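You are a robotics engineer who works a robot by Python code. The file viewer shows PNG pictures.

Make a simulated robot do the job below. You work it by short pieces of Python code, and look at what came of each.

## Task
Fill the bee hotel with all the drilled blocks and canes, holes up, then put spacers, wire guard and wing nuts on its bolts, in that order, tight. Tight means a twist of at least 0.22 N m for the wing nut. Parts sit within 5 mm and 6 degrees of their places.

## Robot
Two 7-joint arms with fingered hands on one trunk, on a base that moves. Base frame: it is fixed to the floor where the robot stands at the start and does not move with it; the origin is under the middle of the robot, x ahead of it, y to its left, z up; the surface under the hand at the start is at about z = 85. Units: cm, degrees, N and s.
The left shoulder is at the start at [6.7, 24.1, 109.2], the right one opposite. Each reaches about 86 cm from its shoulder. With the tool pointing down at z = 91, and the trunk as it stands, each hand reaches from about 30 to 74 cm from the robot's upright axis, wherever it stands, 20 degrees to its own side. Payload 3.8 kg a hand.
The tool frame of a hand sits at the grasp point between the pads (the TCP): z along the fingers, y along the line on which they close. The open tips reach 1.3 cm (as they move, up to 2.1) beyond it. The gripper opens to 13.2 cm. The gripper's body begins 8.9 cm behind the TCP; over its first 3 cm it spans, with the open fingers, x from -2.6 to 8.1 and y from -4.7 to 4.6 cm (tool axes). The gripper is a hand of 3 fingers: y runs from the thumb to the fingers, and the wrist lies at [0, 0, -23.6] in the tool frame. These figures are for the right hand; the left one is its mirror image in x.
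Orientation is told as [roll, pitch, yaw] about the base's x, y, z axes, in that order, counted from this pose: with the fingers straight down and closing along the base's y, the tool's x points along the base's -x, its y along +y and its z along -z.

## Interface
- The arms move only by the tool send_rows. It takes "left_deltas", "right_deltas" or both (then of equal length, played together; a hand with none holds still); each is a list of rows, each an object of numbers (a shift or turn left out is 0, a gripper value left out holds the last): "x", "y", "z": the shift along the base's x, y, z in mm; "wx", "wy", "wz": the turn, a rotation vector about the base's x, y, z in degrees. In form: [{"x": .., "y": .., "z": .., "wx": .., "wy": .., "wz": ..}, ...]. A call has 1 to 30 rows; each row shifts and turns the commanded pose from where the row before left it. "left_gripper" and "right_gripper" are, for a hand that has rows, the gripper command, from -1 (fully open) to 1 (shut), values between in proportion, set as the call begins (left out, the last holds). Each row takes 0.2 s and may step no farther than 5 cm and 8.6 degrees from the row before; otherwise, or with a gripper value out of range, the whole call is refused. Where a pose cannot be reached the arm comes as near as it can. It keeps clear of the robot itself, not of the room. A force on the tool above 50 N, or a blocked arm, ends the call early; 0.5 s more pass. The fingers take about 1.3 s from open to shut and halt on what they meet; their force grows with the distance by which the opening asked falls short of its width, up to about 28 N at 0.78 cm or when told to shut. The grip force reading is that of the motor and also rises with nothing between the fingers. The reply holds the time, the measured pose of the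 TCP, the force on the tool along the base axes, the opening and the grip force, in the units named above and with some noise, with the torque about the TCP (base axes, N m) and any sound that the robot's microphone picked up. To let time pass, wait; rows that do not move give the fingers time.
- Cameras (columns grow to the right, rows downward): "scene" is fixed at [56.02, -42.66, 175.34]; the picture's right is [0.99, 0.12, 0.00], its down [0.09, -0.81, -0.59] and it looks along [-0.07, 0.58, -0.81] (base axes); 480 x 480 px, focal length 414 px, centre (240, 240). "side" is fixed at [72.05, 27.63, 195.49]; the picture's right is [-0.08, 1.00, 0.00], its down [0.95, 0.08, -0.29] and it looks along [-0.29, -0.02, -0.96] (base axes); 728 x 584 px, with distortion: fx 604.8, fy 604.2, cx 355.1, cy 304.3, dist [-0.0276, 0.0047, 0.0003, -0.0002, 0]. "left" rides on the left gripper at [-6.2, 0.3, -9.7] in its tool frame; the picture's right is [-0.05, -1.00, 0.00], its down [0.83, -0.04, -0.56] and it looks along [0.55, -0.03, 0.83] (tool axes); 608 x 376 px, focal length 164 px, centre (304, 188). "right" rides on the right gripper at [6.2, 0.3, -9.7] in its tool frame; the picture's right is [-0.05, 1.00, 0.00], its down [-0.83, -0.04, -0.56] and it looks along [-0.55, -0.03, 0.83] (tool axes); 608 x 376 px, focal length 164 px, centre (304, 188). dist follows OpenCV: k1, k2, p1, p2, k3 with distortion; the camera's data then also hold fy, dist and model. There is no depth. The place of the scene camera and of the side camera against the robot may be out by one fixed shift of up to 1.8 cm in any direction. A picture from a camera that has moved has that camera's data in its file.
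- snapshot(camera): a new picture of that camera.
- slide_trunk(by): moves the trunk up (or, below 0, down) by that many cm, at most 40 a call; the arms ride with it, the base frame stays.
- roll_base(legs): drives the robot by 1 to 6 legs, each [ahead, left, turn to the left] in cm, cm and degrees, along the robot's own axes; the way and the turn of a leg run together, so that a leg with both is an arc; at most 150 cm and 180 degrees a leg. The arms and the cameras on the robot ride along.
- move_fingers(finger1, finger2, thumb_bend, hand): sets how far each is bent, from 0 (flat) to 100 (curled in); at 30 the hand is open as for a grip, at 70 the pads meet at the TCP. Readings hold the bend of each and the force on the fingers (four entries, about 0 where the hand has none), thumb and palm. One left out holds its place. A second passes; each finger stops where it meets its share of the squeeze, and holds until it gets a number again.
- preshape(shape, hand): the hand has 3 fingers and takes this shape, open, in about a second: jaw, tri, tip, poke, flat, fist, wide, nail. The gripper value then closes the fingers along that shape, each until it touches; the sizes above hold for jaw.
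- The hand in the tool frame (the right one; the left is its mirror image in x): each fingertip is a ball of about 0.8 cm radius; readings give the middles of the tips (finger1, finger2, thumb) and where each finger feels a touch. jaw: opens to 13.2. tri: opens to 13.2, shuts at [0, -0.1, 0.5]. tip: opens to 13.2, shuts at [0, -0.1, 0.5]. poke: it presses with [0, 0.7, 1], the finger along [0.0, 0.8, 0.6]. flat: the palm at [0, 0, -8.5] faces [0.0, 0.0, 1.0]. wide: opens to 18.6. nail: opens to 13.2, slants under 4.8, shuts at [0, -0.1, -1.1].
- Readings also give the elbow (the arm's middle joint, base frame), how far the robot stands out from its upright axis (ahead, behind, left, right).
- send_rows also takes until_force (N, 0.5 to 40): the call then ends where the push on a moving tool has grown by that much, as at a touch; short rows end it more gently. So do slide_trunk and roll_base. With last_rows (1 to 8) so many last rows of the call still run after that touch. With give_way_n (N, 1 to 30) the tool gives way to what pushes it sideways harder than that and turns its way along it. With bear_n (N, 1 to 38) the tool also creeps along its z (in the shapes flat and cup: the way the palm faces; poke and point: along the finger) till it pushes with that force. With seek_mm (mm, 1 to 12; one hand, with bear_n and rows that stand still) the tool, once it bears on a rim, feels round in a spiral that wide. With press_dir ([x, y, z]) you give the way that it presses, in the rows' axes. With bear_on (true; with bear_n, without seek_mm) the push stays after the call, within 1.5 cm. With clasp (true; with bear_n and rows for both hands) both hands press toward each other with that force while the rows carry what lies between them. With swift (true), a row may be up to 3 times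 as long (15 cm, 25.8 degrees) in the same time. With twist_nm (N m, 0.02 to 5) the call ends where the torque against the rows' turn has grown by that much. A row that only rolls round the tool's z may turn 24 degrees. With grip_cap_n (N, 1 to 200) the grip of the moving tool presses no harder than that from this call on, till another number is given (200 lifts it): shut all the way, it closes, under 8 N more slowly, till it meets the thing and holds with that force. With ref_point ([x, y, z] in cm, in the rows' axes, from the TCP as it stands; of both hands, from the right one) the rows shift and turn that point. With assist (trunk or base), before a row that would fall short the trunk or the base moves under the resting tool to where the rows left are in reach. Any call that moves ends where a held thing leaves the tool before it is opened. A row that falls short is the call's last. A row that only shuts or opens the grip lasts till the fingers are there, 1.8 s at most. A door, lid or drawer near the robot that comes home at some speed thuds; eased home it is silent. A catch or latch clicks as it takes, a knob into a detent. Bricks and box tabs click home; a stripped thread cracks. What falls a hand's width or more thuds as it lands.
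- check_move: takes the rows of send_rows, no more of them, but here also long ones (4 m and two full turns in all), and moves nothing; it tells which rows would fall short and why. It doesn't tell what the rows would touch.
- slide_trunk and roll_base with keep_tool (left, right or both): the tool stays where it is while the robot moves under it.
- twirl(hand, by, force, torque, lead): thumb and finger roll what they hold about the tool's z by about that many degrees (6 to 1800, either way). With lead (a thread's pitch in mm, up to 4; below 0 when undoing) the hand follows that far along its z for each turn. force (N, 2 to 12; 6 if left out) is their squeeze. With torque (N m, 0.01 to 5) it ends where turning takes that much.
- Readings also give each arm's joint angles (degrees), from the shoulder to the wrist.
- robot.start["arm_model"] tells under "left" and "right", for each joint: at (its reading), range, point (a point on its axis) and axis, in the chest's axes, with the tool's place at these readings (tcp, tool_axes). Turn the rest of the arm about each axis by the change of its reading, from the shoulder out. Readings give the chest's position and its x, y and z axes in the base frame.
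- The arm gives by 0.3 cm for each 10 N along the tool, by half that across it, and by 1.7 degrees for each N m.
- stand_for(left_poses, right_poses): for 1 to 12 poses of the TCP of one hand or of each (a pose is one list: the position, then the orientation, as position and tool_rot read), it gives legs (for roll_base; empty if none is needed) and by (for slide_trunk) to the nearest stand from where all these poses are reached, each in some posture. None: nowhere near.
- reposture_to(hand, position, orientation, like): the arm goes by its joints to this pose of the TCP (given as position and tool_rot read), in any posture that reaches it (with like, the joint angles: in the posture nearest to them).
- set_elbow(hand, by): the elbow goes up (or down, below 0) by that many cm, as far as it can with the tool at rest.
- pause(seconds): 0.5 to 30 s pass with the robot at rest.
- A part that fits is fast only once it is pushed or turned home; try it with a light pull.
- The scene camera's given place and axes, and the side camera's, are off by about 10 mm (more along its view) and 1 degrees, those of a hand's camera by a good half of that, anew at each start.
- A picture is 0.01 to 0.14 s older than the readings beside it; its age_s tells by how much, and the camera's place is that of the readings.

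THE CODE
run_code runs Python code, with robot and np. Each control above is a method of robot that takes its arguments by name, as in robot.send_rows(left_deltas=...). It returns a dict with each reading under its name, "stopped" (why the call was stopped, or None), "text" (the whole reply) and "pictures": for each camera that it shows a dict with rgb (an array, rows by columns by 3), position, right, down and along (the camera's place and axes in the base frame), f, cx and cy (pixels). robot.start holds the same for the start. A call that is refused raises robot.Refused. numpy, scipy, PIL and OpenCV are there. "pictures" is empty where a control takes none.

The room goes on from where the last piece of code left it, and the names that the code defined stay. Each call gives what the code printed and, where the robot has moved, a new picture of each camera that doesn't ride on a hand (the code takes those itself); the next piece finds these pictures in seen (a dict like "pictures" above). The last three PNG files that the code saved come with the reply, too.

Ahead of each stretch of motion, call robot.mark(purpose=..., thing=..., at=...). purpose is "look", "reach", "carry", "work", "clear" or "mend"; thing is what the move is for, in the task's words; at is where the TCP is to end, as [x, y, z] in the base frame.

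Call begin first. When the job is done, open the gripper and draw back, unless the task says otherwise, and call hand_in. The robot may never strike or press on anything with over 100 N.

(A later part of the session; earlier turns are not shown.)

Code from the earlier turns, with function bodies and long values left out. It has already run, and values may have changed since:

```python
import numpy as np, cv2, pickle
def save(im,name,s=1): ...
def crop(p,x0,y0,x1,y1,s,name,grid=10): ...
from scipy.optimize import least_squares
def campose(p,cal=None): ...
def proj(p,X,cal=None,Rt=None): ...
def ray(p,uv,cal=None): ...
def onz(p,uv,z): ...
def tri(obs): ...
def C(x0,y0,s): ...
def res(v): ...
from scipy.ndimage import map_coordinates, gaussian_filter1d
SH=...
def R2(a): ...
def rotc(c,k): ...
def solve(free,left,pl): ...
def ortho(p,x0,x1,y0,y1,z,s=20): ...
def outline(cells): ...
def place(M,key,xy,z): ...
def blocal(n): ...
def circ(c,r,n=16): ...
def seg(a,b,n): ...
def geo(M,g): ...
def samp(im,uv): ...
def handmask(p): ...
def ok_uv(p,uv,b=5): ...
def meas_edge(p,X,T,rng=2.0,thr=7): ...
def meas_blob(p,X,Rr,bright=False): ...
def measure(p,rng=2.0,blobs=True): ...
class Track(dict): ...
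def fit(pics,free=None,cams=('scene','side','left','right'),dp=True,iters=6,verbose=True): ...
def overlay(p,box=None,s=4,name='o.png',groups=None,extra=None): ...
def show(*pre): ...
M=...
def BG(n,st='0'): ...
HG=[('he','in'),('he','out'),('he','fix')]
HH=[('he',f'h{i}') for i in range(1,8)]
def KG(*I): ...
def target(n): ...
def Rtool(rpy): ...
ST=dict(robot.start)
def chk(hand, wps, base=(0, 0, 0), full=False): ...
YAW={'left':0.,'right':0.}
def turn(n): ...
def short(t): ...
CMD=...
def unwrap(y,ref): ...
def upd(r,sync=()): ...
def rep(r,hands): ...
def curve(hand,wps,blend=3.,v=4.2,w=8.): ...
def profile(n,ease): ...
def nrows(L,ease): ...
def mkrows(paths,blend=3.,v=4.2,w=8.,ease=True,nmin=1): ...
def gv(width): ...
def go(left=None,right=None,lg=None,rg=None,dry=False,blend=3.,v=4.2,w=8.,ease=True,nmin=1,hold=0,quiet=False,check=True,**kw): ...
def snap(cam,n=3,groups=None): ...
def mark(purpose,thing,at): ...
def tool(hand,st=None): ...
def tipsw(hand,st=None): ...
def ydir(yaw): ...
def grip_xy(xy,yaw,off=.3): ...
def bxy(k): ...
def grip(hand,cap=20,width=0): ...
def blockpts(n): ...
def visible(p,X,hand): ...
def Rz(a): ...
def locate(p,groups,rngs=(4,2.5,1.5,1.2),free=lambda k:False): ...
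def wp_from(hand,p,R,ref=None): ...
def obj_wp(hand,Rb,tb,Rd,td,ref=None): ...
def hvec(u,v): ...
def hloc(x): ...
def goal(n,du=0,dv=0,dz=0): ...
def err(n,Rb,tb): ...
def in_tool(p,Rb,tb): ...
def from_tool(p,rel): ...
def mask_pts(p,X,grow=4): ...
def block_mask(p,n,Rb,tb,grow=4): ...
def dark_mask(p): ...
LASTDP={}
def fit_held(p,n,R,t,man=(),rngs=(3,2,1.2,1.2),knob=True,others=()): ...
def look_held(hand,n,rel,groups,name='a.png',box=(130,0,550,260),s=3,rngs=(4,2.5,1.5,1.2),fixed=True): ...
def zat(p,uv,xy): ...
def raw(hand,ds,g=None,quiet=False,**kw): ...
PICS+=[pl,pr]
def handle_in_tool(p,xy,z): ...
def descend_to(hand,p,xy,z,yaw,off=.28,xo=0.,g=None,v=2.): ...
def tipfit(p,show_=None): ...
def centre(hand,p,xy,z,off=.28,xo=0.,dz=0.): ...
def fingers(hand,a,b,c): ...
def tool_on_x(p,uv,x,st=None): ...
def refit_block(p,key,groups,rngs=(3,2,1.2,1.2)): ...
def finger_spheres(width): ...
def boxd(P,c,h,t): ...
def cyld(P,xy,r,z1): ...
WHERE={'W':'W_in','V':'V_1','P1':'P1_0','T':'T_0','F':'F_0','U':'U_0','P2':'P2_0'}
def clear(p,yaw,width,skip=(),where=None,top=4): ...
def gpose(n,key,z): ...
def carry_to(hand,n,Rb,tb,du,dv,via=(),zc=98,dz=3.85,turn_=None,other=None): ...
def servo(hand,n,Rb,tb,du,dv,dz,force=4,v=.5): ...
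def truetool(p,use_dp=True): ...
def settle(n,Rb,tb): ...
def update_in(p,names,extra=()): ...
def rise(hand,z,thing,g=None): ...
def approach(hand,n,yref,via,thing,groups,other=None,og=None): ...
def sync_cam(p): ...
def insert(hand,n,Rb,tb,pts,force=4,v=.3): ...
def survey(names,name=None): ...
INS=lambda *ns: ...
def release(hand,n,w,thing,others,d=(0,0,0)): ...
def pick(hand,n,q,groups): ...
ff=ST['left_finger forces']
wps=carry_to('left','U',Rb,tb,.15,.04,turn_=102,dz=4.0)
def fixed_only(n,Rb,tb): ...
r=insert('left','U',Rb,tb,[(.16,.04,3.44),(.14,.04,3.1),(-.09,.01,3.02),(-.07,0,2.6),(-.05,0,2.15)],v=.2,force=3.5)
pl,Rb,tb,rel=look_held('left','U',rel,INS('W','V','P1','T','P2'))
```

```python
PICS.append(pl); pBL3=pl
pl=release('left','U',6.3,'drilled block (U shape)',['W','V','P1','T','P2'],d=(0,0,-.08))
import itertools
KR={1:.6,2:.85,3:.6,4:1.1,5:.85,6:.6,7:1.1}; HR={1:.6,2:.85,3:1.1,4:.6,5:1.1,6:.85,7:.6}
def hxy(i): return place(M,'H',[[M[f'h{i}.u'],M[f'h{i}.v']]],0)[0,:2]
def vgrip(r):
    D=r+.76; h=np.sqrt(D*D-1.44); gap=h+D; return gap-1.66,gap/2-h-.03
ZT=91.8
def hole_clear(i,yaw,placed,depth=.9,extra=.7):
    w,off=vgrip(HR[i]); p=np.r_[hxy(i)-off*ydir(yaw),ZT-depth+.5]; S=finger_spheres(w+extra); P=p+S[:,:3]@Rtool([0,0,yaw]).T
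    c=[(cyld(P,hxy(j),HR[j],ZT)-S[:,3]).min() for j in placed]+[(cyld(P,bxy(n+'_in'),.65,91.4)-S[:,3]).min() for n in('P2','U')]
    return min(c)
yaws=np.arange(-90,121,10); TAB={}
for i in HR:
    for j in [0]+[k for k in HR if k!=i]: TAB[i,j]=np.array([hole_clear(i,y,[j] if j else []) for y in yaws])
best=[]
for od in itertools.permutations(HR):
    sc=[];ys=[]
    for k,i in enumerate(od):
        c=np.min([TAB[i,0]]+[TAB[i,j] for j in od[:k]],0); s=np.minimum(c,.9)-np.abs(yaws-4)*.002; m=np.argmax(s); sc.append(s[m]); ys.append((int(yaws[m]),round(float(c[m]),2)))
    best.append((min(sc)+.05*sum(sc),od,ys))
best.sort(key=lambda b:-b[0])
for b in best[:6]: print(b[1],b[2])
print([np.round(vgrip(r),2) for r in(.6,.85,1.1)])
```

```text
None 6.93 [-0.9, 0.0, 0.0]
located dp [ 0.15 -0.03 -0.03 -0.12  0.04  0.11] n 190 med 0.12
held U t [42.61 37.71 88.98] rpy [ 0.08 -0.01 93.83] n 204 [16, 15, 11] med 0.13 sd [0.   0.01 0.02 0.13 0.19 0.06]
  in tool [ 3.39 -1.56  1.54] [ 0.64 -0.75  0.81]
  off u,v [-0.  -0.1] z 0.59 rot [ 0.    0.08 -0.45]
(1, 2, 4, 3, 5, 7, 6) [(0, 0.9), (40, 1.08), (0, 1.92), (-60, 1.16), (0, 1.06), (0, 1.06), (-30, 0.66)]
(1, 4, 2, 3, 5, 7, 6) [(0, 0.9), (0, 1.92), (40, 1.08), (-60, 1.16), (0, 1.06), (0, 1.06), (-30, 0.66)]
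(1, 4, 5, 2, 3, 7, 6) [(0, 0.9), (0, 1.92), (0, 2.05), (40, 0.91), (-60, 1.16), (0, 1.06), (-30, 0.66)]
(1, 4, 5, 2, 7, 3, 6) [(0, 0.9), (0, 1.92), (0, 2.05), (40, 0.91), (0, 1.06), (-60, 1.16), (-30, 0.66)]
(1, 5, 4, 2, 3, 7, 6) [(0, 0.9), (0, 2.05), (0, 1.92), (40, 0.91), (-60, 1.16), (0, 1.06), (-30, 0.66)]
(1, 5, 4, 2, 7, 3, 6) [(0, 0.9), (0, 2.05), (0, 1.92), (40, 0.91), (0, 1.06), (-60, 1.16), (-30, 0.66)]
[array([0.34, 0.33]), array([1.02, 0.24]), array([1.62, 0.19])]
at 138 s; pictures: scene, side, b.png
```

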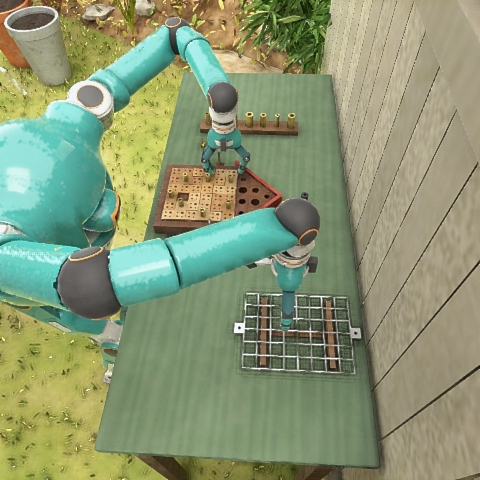

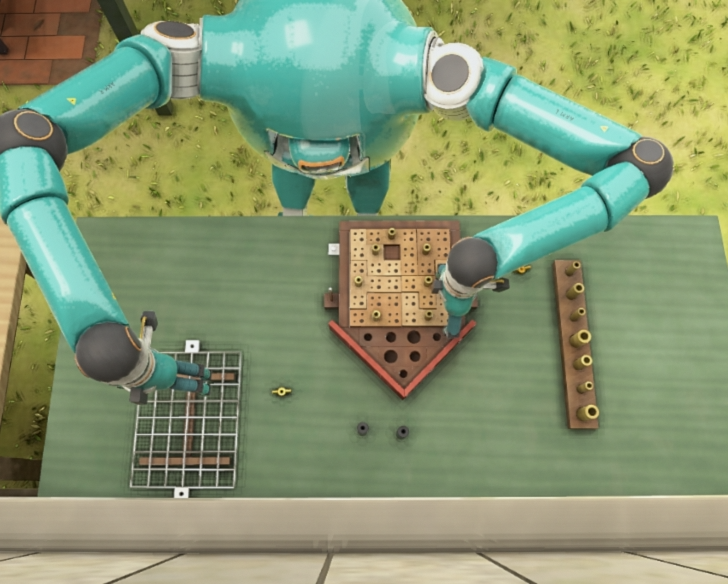

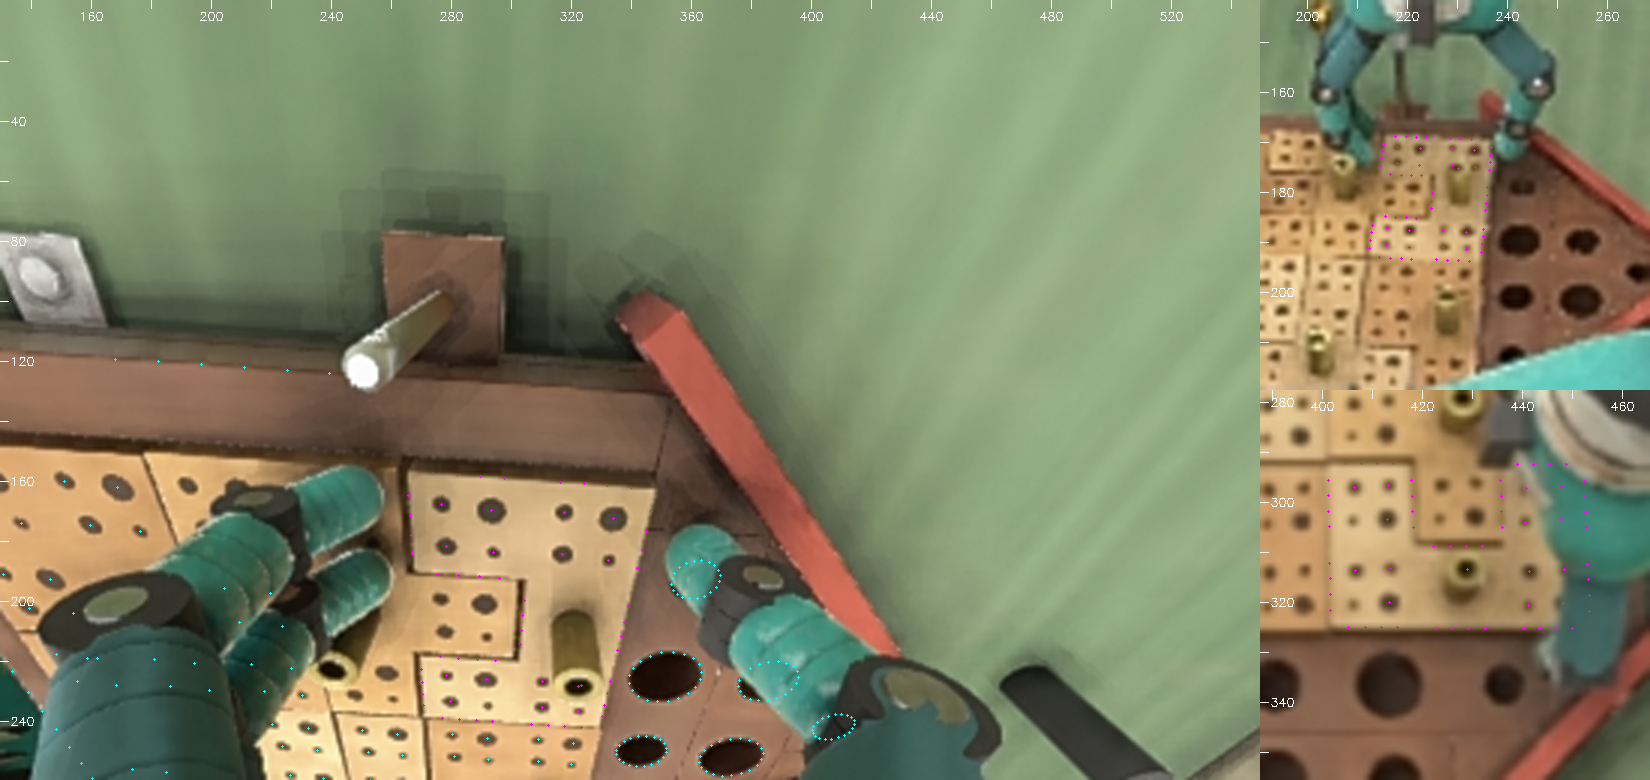

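```python
lib6=r'''
def tight_mask(p,k=3):
    im=p['rgb']; m=((im[...,2]>im[...,0]+8)&(im[...,1]>im[...,0]+8)&(im[...,2]>.8*im[...,1])).astype(np.uint8)
    m=cv2.morphologyEx(m,cv2.MORPH_OPEN,np.ones((2,2),np.uint8)); return cv2.dilate(m,np.ones((k,k),np.uint8))>0
def cyl_pts(p,T,a,r,ri,L,Rt=None,s0=1.6):
    R,t=Rt or campose(p); a=a/np.linalg.norm(a); v=t-T; v=v-(v@a)*a; dist=np.linalg.norm(v); e1=v/dist; e2=np.cross(a,e1); al=np.arccos(min(r/dist,1)); X=[];Tn=[];K=[]
    for sg in(1,-1):
        for s in np.linspace(s0,L-.25,10): X.append(T+a*s+r*(np.cos(al)*e1+sg*np.sin(al)*e2)); Tn.append(a); K.append(0)
    for b in np.linspace(-.85,.85,13)*al: X.append(T+a*L+r*(np.cos(b)*e1+np.sin(b)*e2)); Tn.append(-np.sin(b)*e1+np.cos(b)*e2); K.append(1)
    for b in np.arange(20)*np.pi/10: X.append(T+ri*(np.cos(b)*e1+np.sin(b)*e2)); Tn.append(-np.sin(b)*e1+np.cos(b)*e2); K.append(2)
    return np.array(X),np.array(Tn),np.array(K)
def fit_cyl(p,T,r,ri,L,a=(0,0,-1),rngs=(5,3,2,1.5),zsd=.08,free=(),others=(),thr=5,s0=1.6):
    pics=[p]+list(others); Rts=[campose(q) for q in pics]; T=np.array(T,float); a=np.array(a,float); a=a/-a[2]; v=np.r_[T,a[:2],r,L]; v0=v.copy()
    pts=lambda k,v:cyl_pts(pics[k],v[:3],np.r_[v[3:5],-1],v[5],ri,v[6],Rts[k],s0)
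    S=np.array([1,1,zsd,.15,.15,.1 if 'r' in free else .002,.6 if 'L' in free else .002])
    for rng in rngs:
        O=[]
        for k,q in enumerate(pics):
            if k and rng>2: continue
            X,Tn,K=pts(k,v); i,uv,n=meas_edge(q,X,Tn,rng if k==0 else 1.2,thr)
            if k: g=K[i]<2; i,uv,n=i[g],uv[g],n[g]
            O.append((k,i,uv,n))
        f=lambda w:np.concatenate([((proj(pics[k],pts(k,w)[0][i],Rt=Rts[k])-uv)*n).sum(1)/(.35 if k==0 else .5) for k,i,uv,n in O]+[(w-v0)/S])
        o=least_squares(f,v,loss='cauchy',f_scale=1.5); v=o.x
    a=np.r_[v[3:5],-1]; a/=np.linalg.norm(a); X,Tn,K=pts(0,v); i=O[0][1]
    print('cyl top',v[:3],'bottom',v[:3]+a*v[6],'tilt',np.degrees(v[3:5]),'r,L',v[5:],'n',np.bincount(K[i],minlength=3),'med',np.median(np.abs(o.fun[:len(i)]*.35)).round(2))
    return v[:3],a,v[5],v[6],X
'''
exec(lib6)
od=(5,1,4,2,3,7,6); PLAN=[]
for k,i in enumerate(od):
    c=np.min([TAB[i,0]]+[TAB[i,j] for j in od[:k]],0); s=np.minimum(c,.9)-np.abs(yaws-4)*.002; m=np.argmax(s); PLAN.append((i,int(yaws[m]),round(float(c[m]),2)))
print(PLAN)
KLEFT=[1,2,3,4,5,6,7]
def cane_approach(k,yaw,via,z=93.3):
    w,off=vgrip(KR[k]); g=bxy(f'k{k}')-off*ydir(yaw); mark('reach','cane',[*g,M['zk']-.4])
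    r=go(left=list(via)+[[*g,96.5,yaw],[*g,z,yaw]],lg=gv(w+1.3),blend=2.5); assert not r['stopped']
    p=snap('left',3); p['mask']=dark_mask(p); p['groups']=KG(*KLEFT)+HH
    p['dp']=np.zeros(6); locate(p,KG(*KLEFT)+HG[1:2]+sum([BG(n,'in')[1:] for n in('U','F','P1')],[]),rngs=(3,2,1.5,1.2)); sync_cam(p)
    print('cane in tool',handle_in_tool(p,bxy(f'k{k}'),M['zk'])); overlay(p,(130,20,550,290),3,'a.png'); return p
rise('left',93.2,'drilled block (U shape)')
pl=cane_approach(7,4,[[42,43,97.5,85]])
survey(['W','V','P1','F','T','P2','U'],'b.png');
```

```text
[(5, 0, 5.38), (1, 0, 0.9), (4, 0, 1.92), (2, 40, 0.91), (3, -60, 1.16), (7, 0, 1.06), (6, -30, 0.66)]
t 142.0 stopped None
  left pos [58.15, 66.32, 93.27] rot [-0.4, 0.0, 4.0] cmd [58.07 66.28 93.3 ] F [0.0, 0.4, 0.0] M [-0.01, 0.0, 0.01] w 2.73 g 0.1 ff [0.1, 0.0, 0.1]
  * left joints allow a turn about the tool's z of: [80.0, -250.0]
located dp [-0.02 -0.05 -0.04  0.04  0.15  0.03] n 204 med 0.14
cane in tool [0.11 0.29 2.28]
  W u,v [-0.09  0.04] deg 0.18
  V u,v [-0.07 -0.07] deg 0.31
  P1 u,v [-0.08 -0.04] deg -0.45
  F u,v [-0.12  0.  ] deg -0.37
  T u,v [-0.12 -0.02] deg -0.75
  P2 u,v [ 0.06 -0.06] deg -0.39
  U u,v [-0.   -0.09] deg -0.42
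at 142 s; pictures: scene, side, a.png, b.png
```

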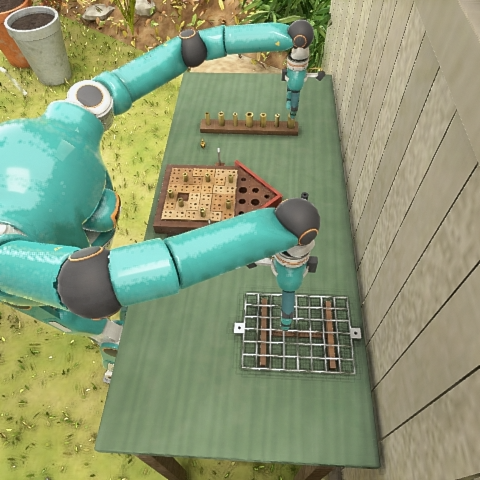

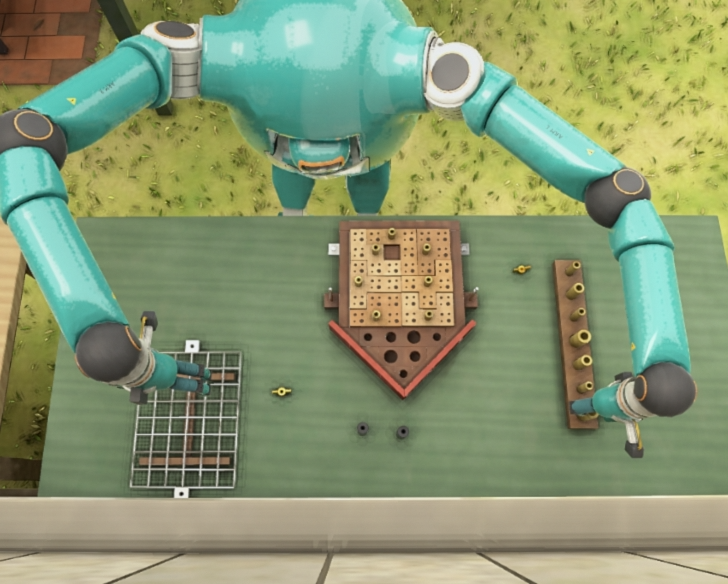

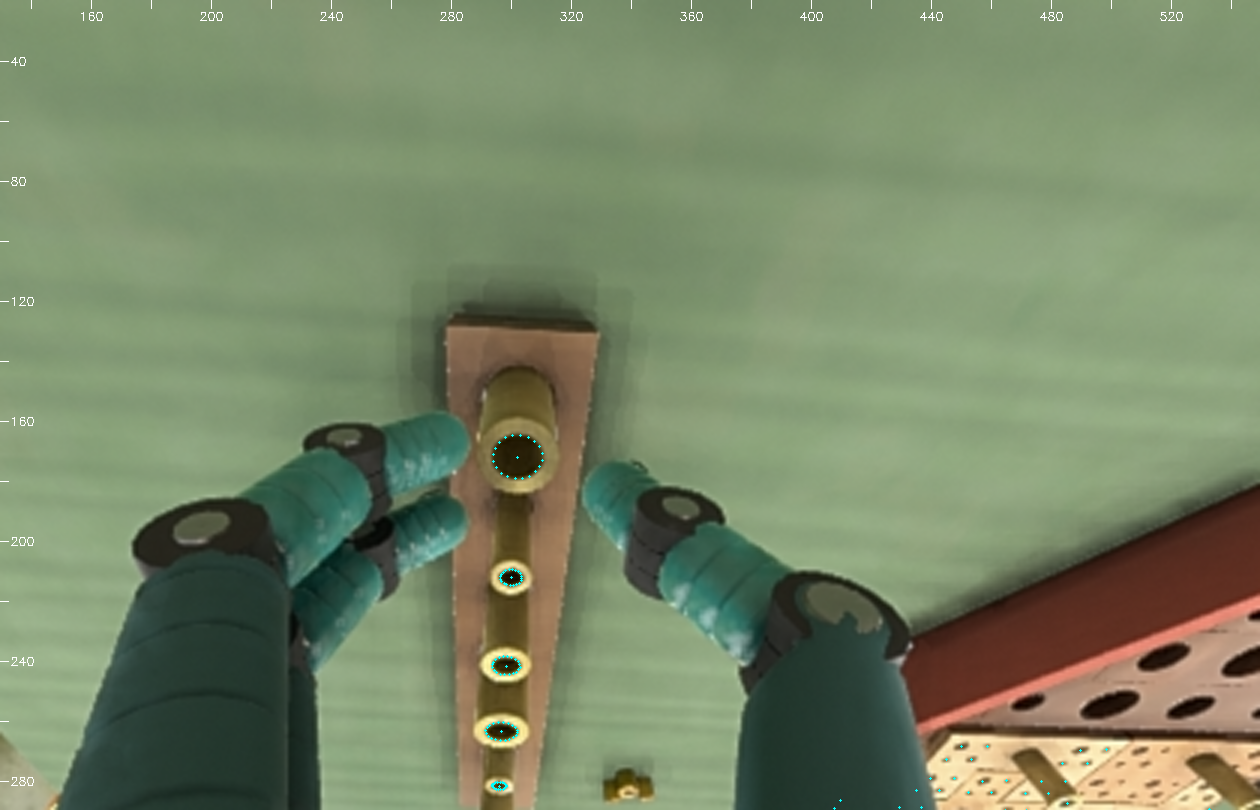

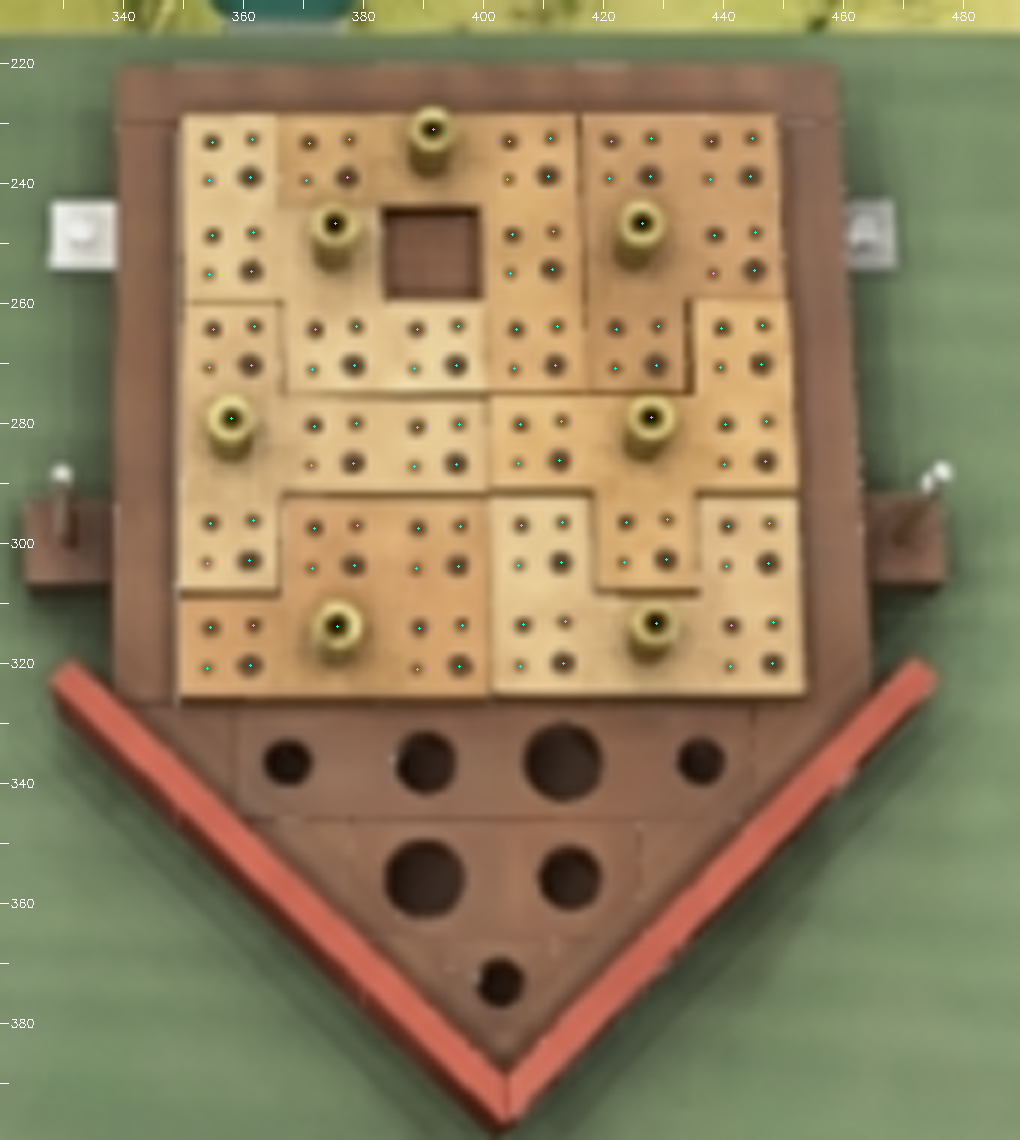

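```python
def cane_pick(k,p,cap=7,tol=.08,depth=.95):
    w,off=vgrip(KR[k]); yaw=YAW['left']; xy=bxy(f'k{k}'); g=xy-off*ydir(yaw); z=M['zk']-depth+.5
    r=go(left=[[*g,92.4,yaw],[*g,z,yaw]],blend=.4,v=1.0,until_force=4,quiet=True); assert not r['stopped']
    for it in range(2):
        q=snap('left',3); q['dp']=p['dp'].copy(); q['mask']=tight_mask(q); locate(q,KG(*KLEFT),rngs=(3,2,1.5,1.2)); sync_cam(q); h=handle_in_tool(q,xy,M['zk']-depth); print('cane in tool',h)
        if (abs(h[0])<tol and abs(h[1]-off)<.2) or it==1: break
        centre('left',q,xy,M['zk']-depth,off=off)
    r=grip('left',cap); print(ST['left_finger forces'])
    p2=snap('left',3); p2['dp']=q['dp'].copy(); p2['mask']=tight_mask(p2)
    T,a,r_,L,X=fit_cyl(p2,np.r_[xy,M['zk']],KR[k],M[f'k{k}.r'],M['zk']-ZRACK,zsd=.03,free=('r',)); tt,Rt=truetool(p2); rel=(Rt.T@(T-tt),Rt.T@a); print('in tool',rel)
    save(np.hstack([overlay(q,(250,110,360,230),5,None),overlay(p2,(250,110,360,230),5,None,[],X)]),'b.png'); return rel
ZRACK=86.5
rel=cane_pick(7,pl)
```

```text
located dp [ 0.08 -0.12 -0.1  -0.04  0.08 -0.02] n 154 med 0.15
cane in tool [-0.1   0.3   0.56]
located dp [ 0.   -0.03  0.06 -0.02  0.13  0.07] n 154 med 0.15
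cane in tool [-0.04  0.22  0.55]
t 145.2 stopped None
  left pos [58.04, 66.42, 90.66] rot [0.0, -0.1, 4.1] cmd [58.03 66.24 90.62] F [-0.9, 0.6, -0.1] M [0.0, 0.01, -0.02] w 1.67 g 6.8 ff [2.5, 3.2, 0.0]
  * left_mean force: [0.06, 0.01, 0.22]
  * left_touch: [[-0.7, 1.25, 0.49], [0.82, 1.28, 0.4], [-0.14, -0.86, 0.42]]
  * right_mean force: [0.27, 0.09, 0.15]
  * left joints allow a turn about the tool's z of: [80.0, -250.0]
  tips [[-1.18, 1.77, 0.51], [1.24, 1.7, 0.52], [0.05, -1.57, 0.38]]
[2.5, 3.2, 0.0, 0.0, 5.2, 0.0]
cyl top [58.18 66.55 91.28] bottom [58.1  66.42 86.76] tilt [-0.98 -1.6 ] r,L [1.16 4.52] n [13 13 20] med 0.14
in tool (array([-0.15,  0.32, -0.65]), array([ 0.02, -0.03,  1.  ]))
at 145 s; pictures: scene, side, b.png
```

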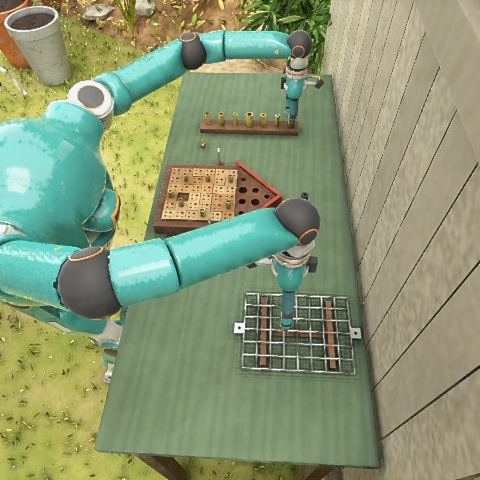

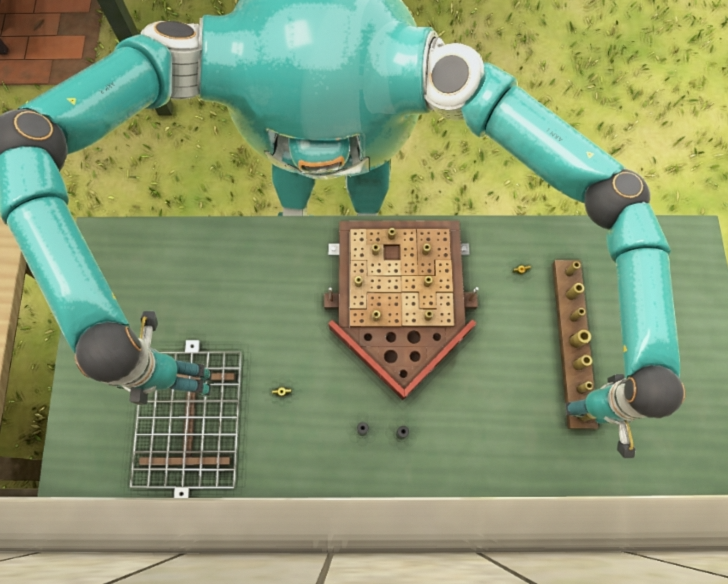

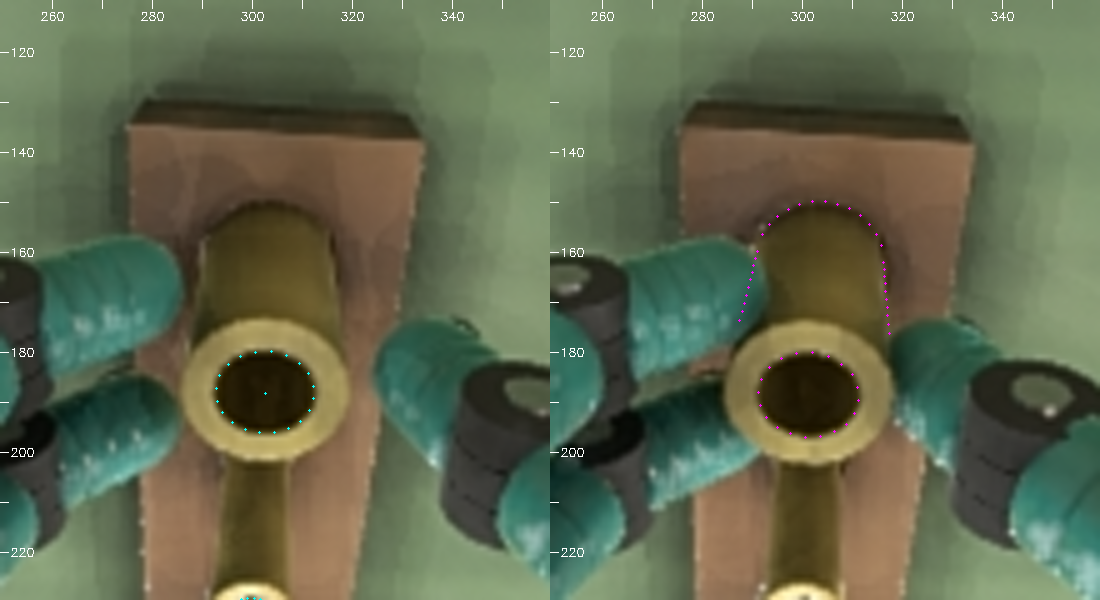

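```python
lib6=lib6.replace("""        f=lambda w:np.concatenate([((proj(pics[k],pts(k,w)[0][i],Rt=Rts[k])-uv)*n).sum(1)/(.35 if k==0 else .5) for k,i,uv,n in O]+[(w-v0)/S])
        o=least_squares(f,v,loss='cauchy',f_scale=1.5); v=o.x""","""        rob=lambda x:np.sign(x)*1.5*np.sqrt(np.log1p((x/1.5)**2))
        f=lambda w:np.concatenate([rob(((proj(pics[k],pts(k,w)[0][i],Rt=Rts[k])-uv)*n).sum(1)/(.35 if k==0 else .5)) for k,i,uv,n in O]+[(w-v0)/S])
        o=least_squares(f,v); v=o.x""").replace("v=np.r_[T,a[:2],r,L]","v=np.r_[T,a[:2],r,L,ri]").replace("v[5],ri,v[6]","v[5],v[7],v[6]").replace("else .002])","else .002,.05])")
exec(lib6)
rel=(np.array([0,.32,-.40]),rel[1])
def cane_carry(i,yaw,rel,L,zc=98.3,gap=.55):
    p0=CMD['left']['p']; y0=YAW['left']; R=Rtool([0,0,yaw]); b=R@(rel[0]+rel[1]*L); g=np.r_[hxy(i),M['zh']+gap]-b
    mark('carry','cane',g-[0,0,gap+2.2]); d=g[:2]-p0[:2]; d/=np.linalg.norm(d)
    r=go(left=[[p0[0],p0[1],zc-1,y0],[*(p0[:2]+5*d),zc,y0+.15*(yaw-y0)],[*g[:2],zc,yaw],[*g,yaw]],blend=2.2,v=3.8); assert not r['stopped']; print(ST['left_finger forces'],ST['left_fingertips'])
def cane_look(k,i,rel,L,free=(),fixed=False,rngs=(5,3,2,1.5),placed=()):
    p=snap('left',3); p['dp']=LASTDP['left'].copy(); tt,Rt=truetool(p); T=tt+Rt@rel[0]; a=Rt@rel[1]; m0=tight_mask(p)
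    X=np.vstack([np.c_[circ(c[:2],KR[k]+.1)[0],np.full(16,c[2])] for c in(T,T+a*L)]); m=dark_mask(p)|mask_pts(p,X,3)
    for j in placed: m|=mask_pts(p,np.vstack([np.c_[circ(hxy(j),HR[j]+.1)[0],np.full(16,z)] for z in(88.4,ZT)]),2)
    p['mask']=m; locate(p,[('he','out')]+[('he',f'h{j}') for j in HR if j not in placed]+sum([BG(n,'in')[1:] for n in SH],[])); sync_cam(p)
    tt,Rt=truetool(p); p['mask']=m0; others=[snap('scene',3),snap('side',3)] if fixed else []
    for q in others: q['mask']=tight_mask(q)
    T,a,r_,L,X=fit_cyl(p,tt+Rt@rel[0],KR[k],M[f'k{k}.r'],L,a=Rt@rel[1],zsd=.03,free=free,others=others,rngs=rngs); p['mask']=m
    rel=(Rt.T@(T-tt),Rt.T@a); B=T+a*L; print('in tool',rel,'\nbottom off hole',B[:2]-hxy(i),'height',round(B[2]-M['zh'],2))
    im=overlay(p,(200,60,420,250),5,None,extra=X)
    if others:
        Ls=[]
        for q in others:
            u=proj(q,T+a*L/2).round().astype(int); Ls.append(overlay(q,(u[0]-23,u[1]-23,u[0]+24,u[1]+24),10,None,[],cyl_pts(q,T,a,r_,.3,L)[0]))
        Ls=np.vstack(Ls); im=np.hstack([im[:len(Ls)],Ls])
    save(im,'a.png'); return p,T,a,L,rel
KLEFT.remove(7)
cane_carry(5,4,rel,5.8,gap=.7)
pl,T,a,L,rel=cane_look(7,5,rel,5.6,free=('L','r'),fixed=True)
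```

```text
t 148.4 stopped None
  left pos [50.34, 31.47, 94.48] rot [0.2, -0.1, 4.1] cmd [50.36 31.2  94.49] F [-0.6, 0.3, -0.2] M [0.01, 0.0, 0.03] w 1.55 g 7.0 ff [3.1, 3.4, 0.0]
  * left_touch: [[-0.63, 1.29, 0.52], [0.79, 1.19, 0.48], [-0.12, -0.85, 0.37]]
  * left joints allow a turn about the tool's z of: [150.0, -190.0]
[3.1, 3.4, 0.0, 0.1, 5.6, 0.0] [[-1.18, 1.77, 0.51], [1.24, 1.7, 0.52], [0.02, -1.54, 0.39]]
located dp [-0.07 -0.05  0.05  0.02  0.12  0.06] n 222 med 0.08
cyl top [50.35 31.61 94.95] bottom [50.72 31.49 89.32] tilt [ 3.71 -1.16] r,L [1.08 5.65 0.73] n [15 13 20] med 0.15
in tool (array([-0.01,  0.37, -0.4 ]), array([-0.06, -0.03,  1.  ])) 
bottom off hole [0.47 0.14] height 0.93
at 148 s; pictures: scene, side, a.png
```

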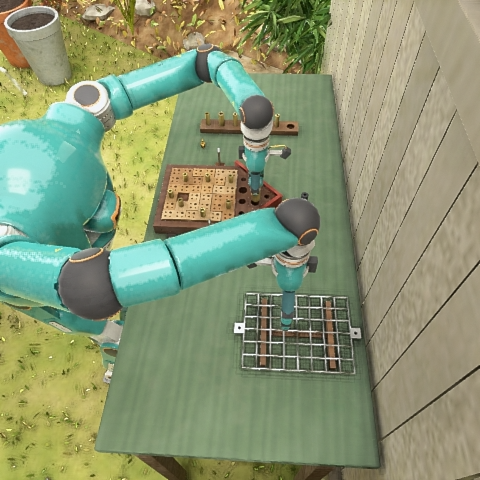

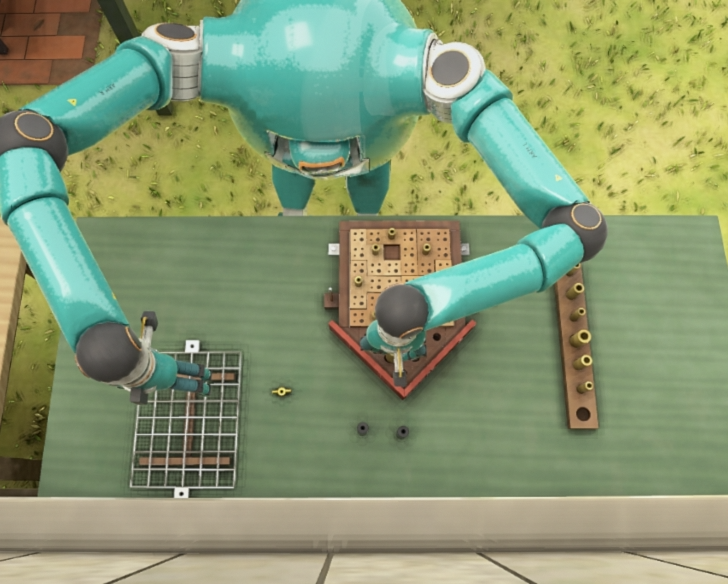

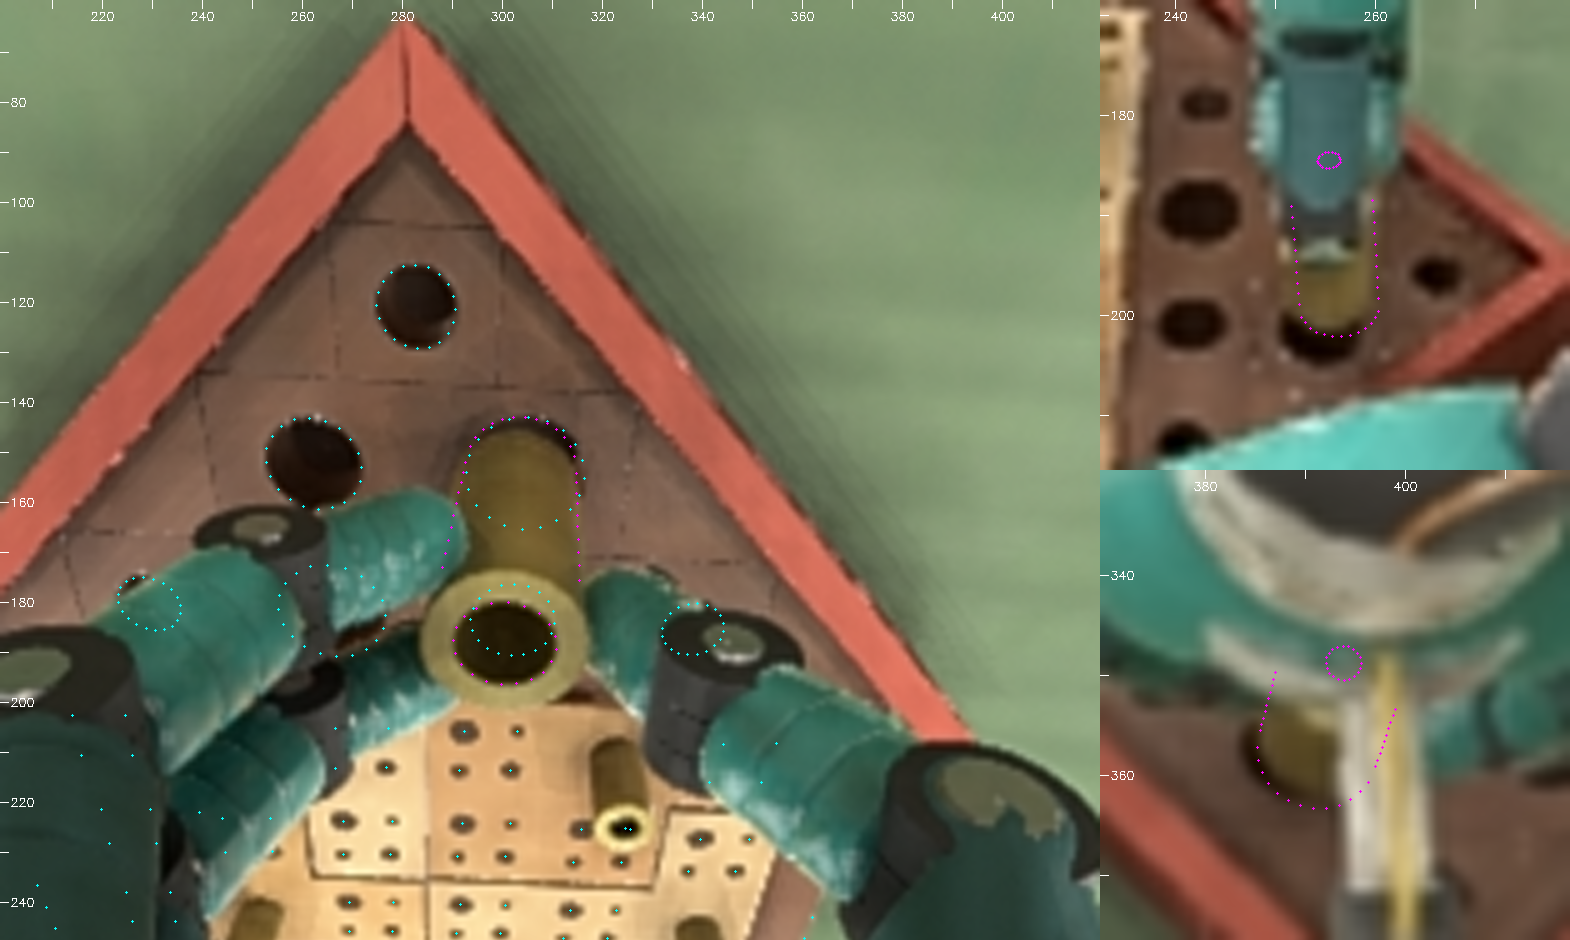

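```python
lib7=r'''
def meas_col(p,X,T,O,rng,thr=4,score=None):
    uv=proj(p,X); d=proj(p,X+.02*T)-uv; d/=np.linalg.norm(d,axis=1,keepdims=True); n=np.c_[-d[:,1],d[:,0]]
    n*=np.sign(((proj(p,X+.02*O)-uv)*n).sum(1))[:,None]; idx=np.where(ok_uv(p,uv))[0]
    if len(idx)==0: return idx,np.zeros((0,2)),np.zeros((0,2))
    s=np.arange(-rng-2.5,rng+2.51,.125); pr=np.mean([samp(p['rgb'],uv[idx,None]+s[None,:,None]*n[idx,None]+o*d[idx,None]) for o in(-.5,0,.5)],0)
    g=np.linalg.norm(gaussian_filter1d(pr,4,axis=1,order=1,mode='nearest'),axis=2)*8; ye=score(pr); yi=np.roll(ye,14,1); yo=np.roll(ye,-14,1)
    pk=np.zeros_like(g,bool); pk[:,1:-1]=(g[:,1:-1]>g[:,:-2])&(g[:,1:-1]>=g[:,2:]); pk[:,np.abs(s)>rng]=False; pk&=(yi>.75)&(yo<yi-.2)
    j=np.clip(np.argmax(np.where(pk,g*(yi-yo),0),1),1,len(s)-2); r=np.arange(len(idx)); good=pk[r,j]&(g[r,j]>thr)
    return idx[good],(uv[idx]+s[j][:,None]*n[idx])[good],n[idx][good]
yellow=lambda c:np.minimum((c[...,1]-c[...,2])/(c.sum(-1)+25)/.22,1.2)
blackish=lambda c:np.clip((62-c.max(-1))/30+.5,0,1.2)*np.clip(1.6-(c.max(-1)-c.min(-1))/22,0,1)
def fit_cyl(p,T,r,ri,L,a=(0,0,-1),rngs=(5,3,2,1.5),zsd=.08,free=(),others=(),s0=1.6,score=None,ring=True):
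    score=score or yellow
    pics=[p]+list(others); Rts=[campose(q) for q in pics]; T=np.array(T,float); a=np.array(a,float); a=a/-a[2]; v=np.r_[T,a[:2],r,L,ri]; v0=v.copy()
    pts=lambda k,v:cyl_pts(pics[k],v[:3],np.r_[v[3:5],-1],v[5],v[7],v[6],Rts[k],s0)
    S=np.array([1,1,zsd,.15,.15,.1 if 'r' in free else .002,.6 if 'L' in free else .002,.05]); rob=lambda x:np.sign(x)*1.5*np.sqrt(np.log1p((x/1.5)**2))
    for rng in rngs:
        O=[]
        for k,q in enumerate(pics):
            if k and rng>3: continue
            X,Tn,K=pts(k,v); ax=np.r_[v[3:5],-1]; ax/=np.linalg.norm(ax); Out=X-v[:3]; Out=Out-np.outer(Out@ax,ax); Out[K==1]=ax*.7+Out[K==1]; e=np.where(K<2)[0]
            i,uv,n=meas_col(q,X[e],Tn[e],Out[e],rng if k==0 else 1.5,score=score); i=e[i]
            if k==0 and ring:
                e=np.where(K==2)[0]; i2,uv2,n2=meas_edge(q,X[e],Tn[e],min(rng,3),5); i,uv,n=np.r_[i,e[i2]],np.r_[uv,uv2],np.r_[n,n2]
            O.append((k,i,uv,n))
        f=lambda w:np.concatenate([rob(((proj(pics[k],pts(k,w)[0][i],Rt=Rts[k])-uv)*n).sum(1)/(.35 if k==0 else .4)) for k,i,uv,n in O]+[(w-v0)/S])
        o=least_squares(f,v); v=o.x
    a=np.r_[v[3:5],-1]; a/=np.linalg.norm(a); X,Tn,K=pts(0,v); i=O[0][1]
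    print('cyl top',v[:3],'bottom',v[:3]+a*v[6],'tilt',np.degrees(v[3:5]),'r,L,ri',v[5:],'n',np.bincount(K[i],minlength=3),[len(o_[1]) for o_ in O[1:]],'med',np.median(np.abs(o.fun[:len(i)]*.35)).round(2))
    return v[:3],a,v[5],v[6],X
'''
exec(lib7)
rel=(np.array([0,.35,-.40]),np.array([0,-.03,1.]))
pl,T,a,L,rel=cane_look(7,5,rel,5.6,free=('L','r'),fixed=True)
```

```text
located dp [-0.07 -0.05  0.05  0.02  0.12  0.06] n 220 med 0.08
cyl top [50.35 31.61 94.95] bottom [50.42 31.36 89.49] tilt [ 0.69 -2.58] r,L,ri [1.03 5.47 0.71] n [ 2  2 20] [0, 0] med 0.07
in tool (array([-0.01,  0.37, -0.4 ]), array([-0.01, -0.05,  1.  ])) 
bottom off hole [0.17 0.01] height 1.1
at 148 s; pictures: a.png
```

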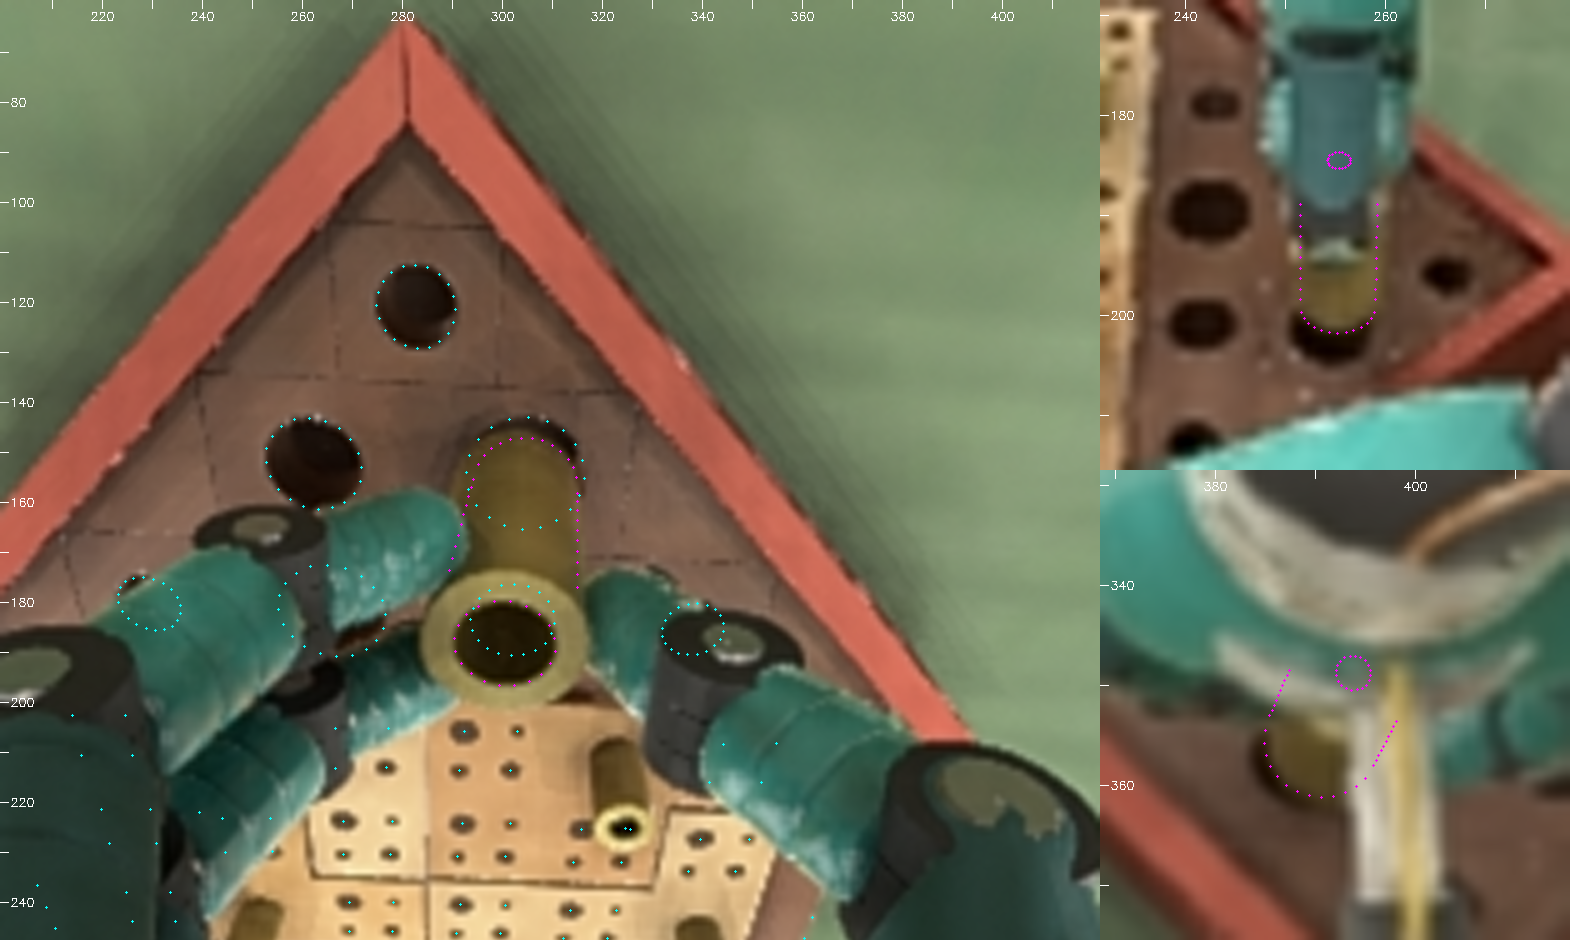

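```python
im=pl['rgb']
print(im[140:152,304].round().astype(int).tolist()); print(im[165,309:321].round().astype(int).tolist()); print(im[152,288:298].round().astype(int).tolist())
pn=snap('scene',3); print(pn['rgb'][196:205,255].round().astype(int).tolist())
```

```text
[[102, 75, 59], [102, 76, 61], [101, 79, 66], [72, 55, 44], [49, 36, 26], [52, 39, 25], [78, 63, 41], [85, 68, 38], [96, 78, 43], [91, 73, 36], [94, 76, 37], [99, 80, 41]]
[[108, 86, 42], [103, 83, 41], [101, 82, 41], [100, 81, 41], [102, 83, 44], [107, 87, 50], [117, 96, 64], [115, 90, 67], [115, 89, 71], [115, 88, 71], [115, 88, 72], [119, 91, 74]]
[[77, 60, 49], [77, 60, 49], [70, 53, 41], [71, 54, 39], [83, 66, 44], [78, 61, 33], [81, 64, 33], [81, 65, 32], [80, 65, 31], [84, 68, 33]]
[[87, 77, 45], [99, 81, 44], [109, 89, 49], [111, 92, 51], [109, 91, 54], [99, 83, 54], [38, 24, 6], [21, 8, 0], [21, 6, 0]]
at 148 s; pictures: none, as the robot has not moved
```

```python
yellow=lambda c:np.minimum((c[...,1]-c[...,2])/(c[...,1]+30)/.32,1.2)
rel=(np.array([0,.35,-.40]),np.array([0,-.03,1.]))
pl,T,a,L,rel=cane_look(7,5,rel,5.6,free=('L','r'),fixed=True)
```

```text
located dp [-0.07 -0.05  0.05  0.02  0.12  0.06] n 221 med 0.08
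cyl top [50.35 31.61 94.95] bottom [50.42 31.58 89.54] tilt [ 0.81 -0.28] r,L,ri [1.16 5.41 0.72] n [13 13 20] [22, 12] med 0.12
in tool (array([-0.  ,  0.37, -0.4 ]), array([-0.01, -0.01,  1.  ])) 
bottom off hole [0.18 0.23] height 1.15
at 148 s; pictures: a.png
```

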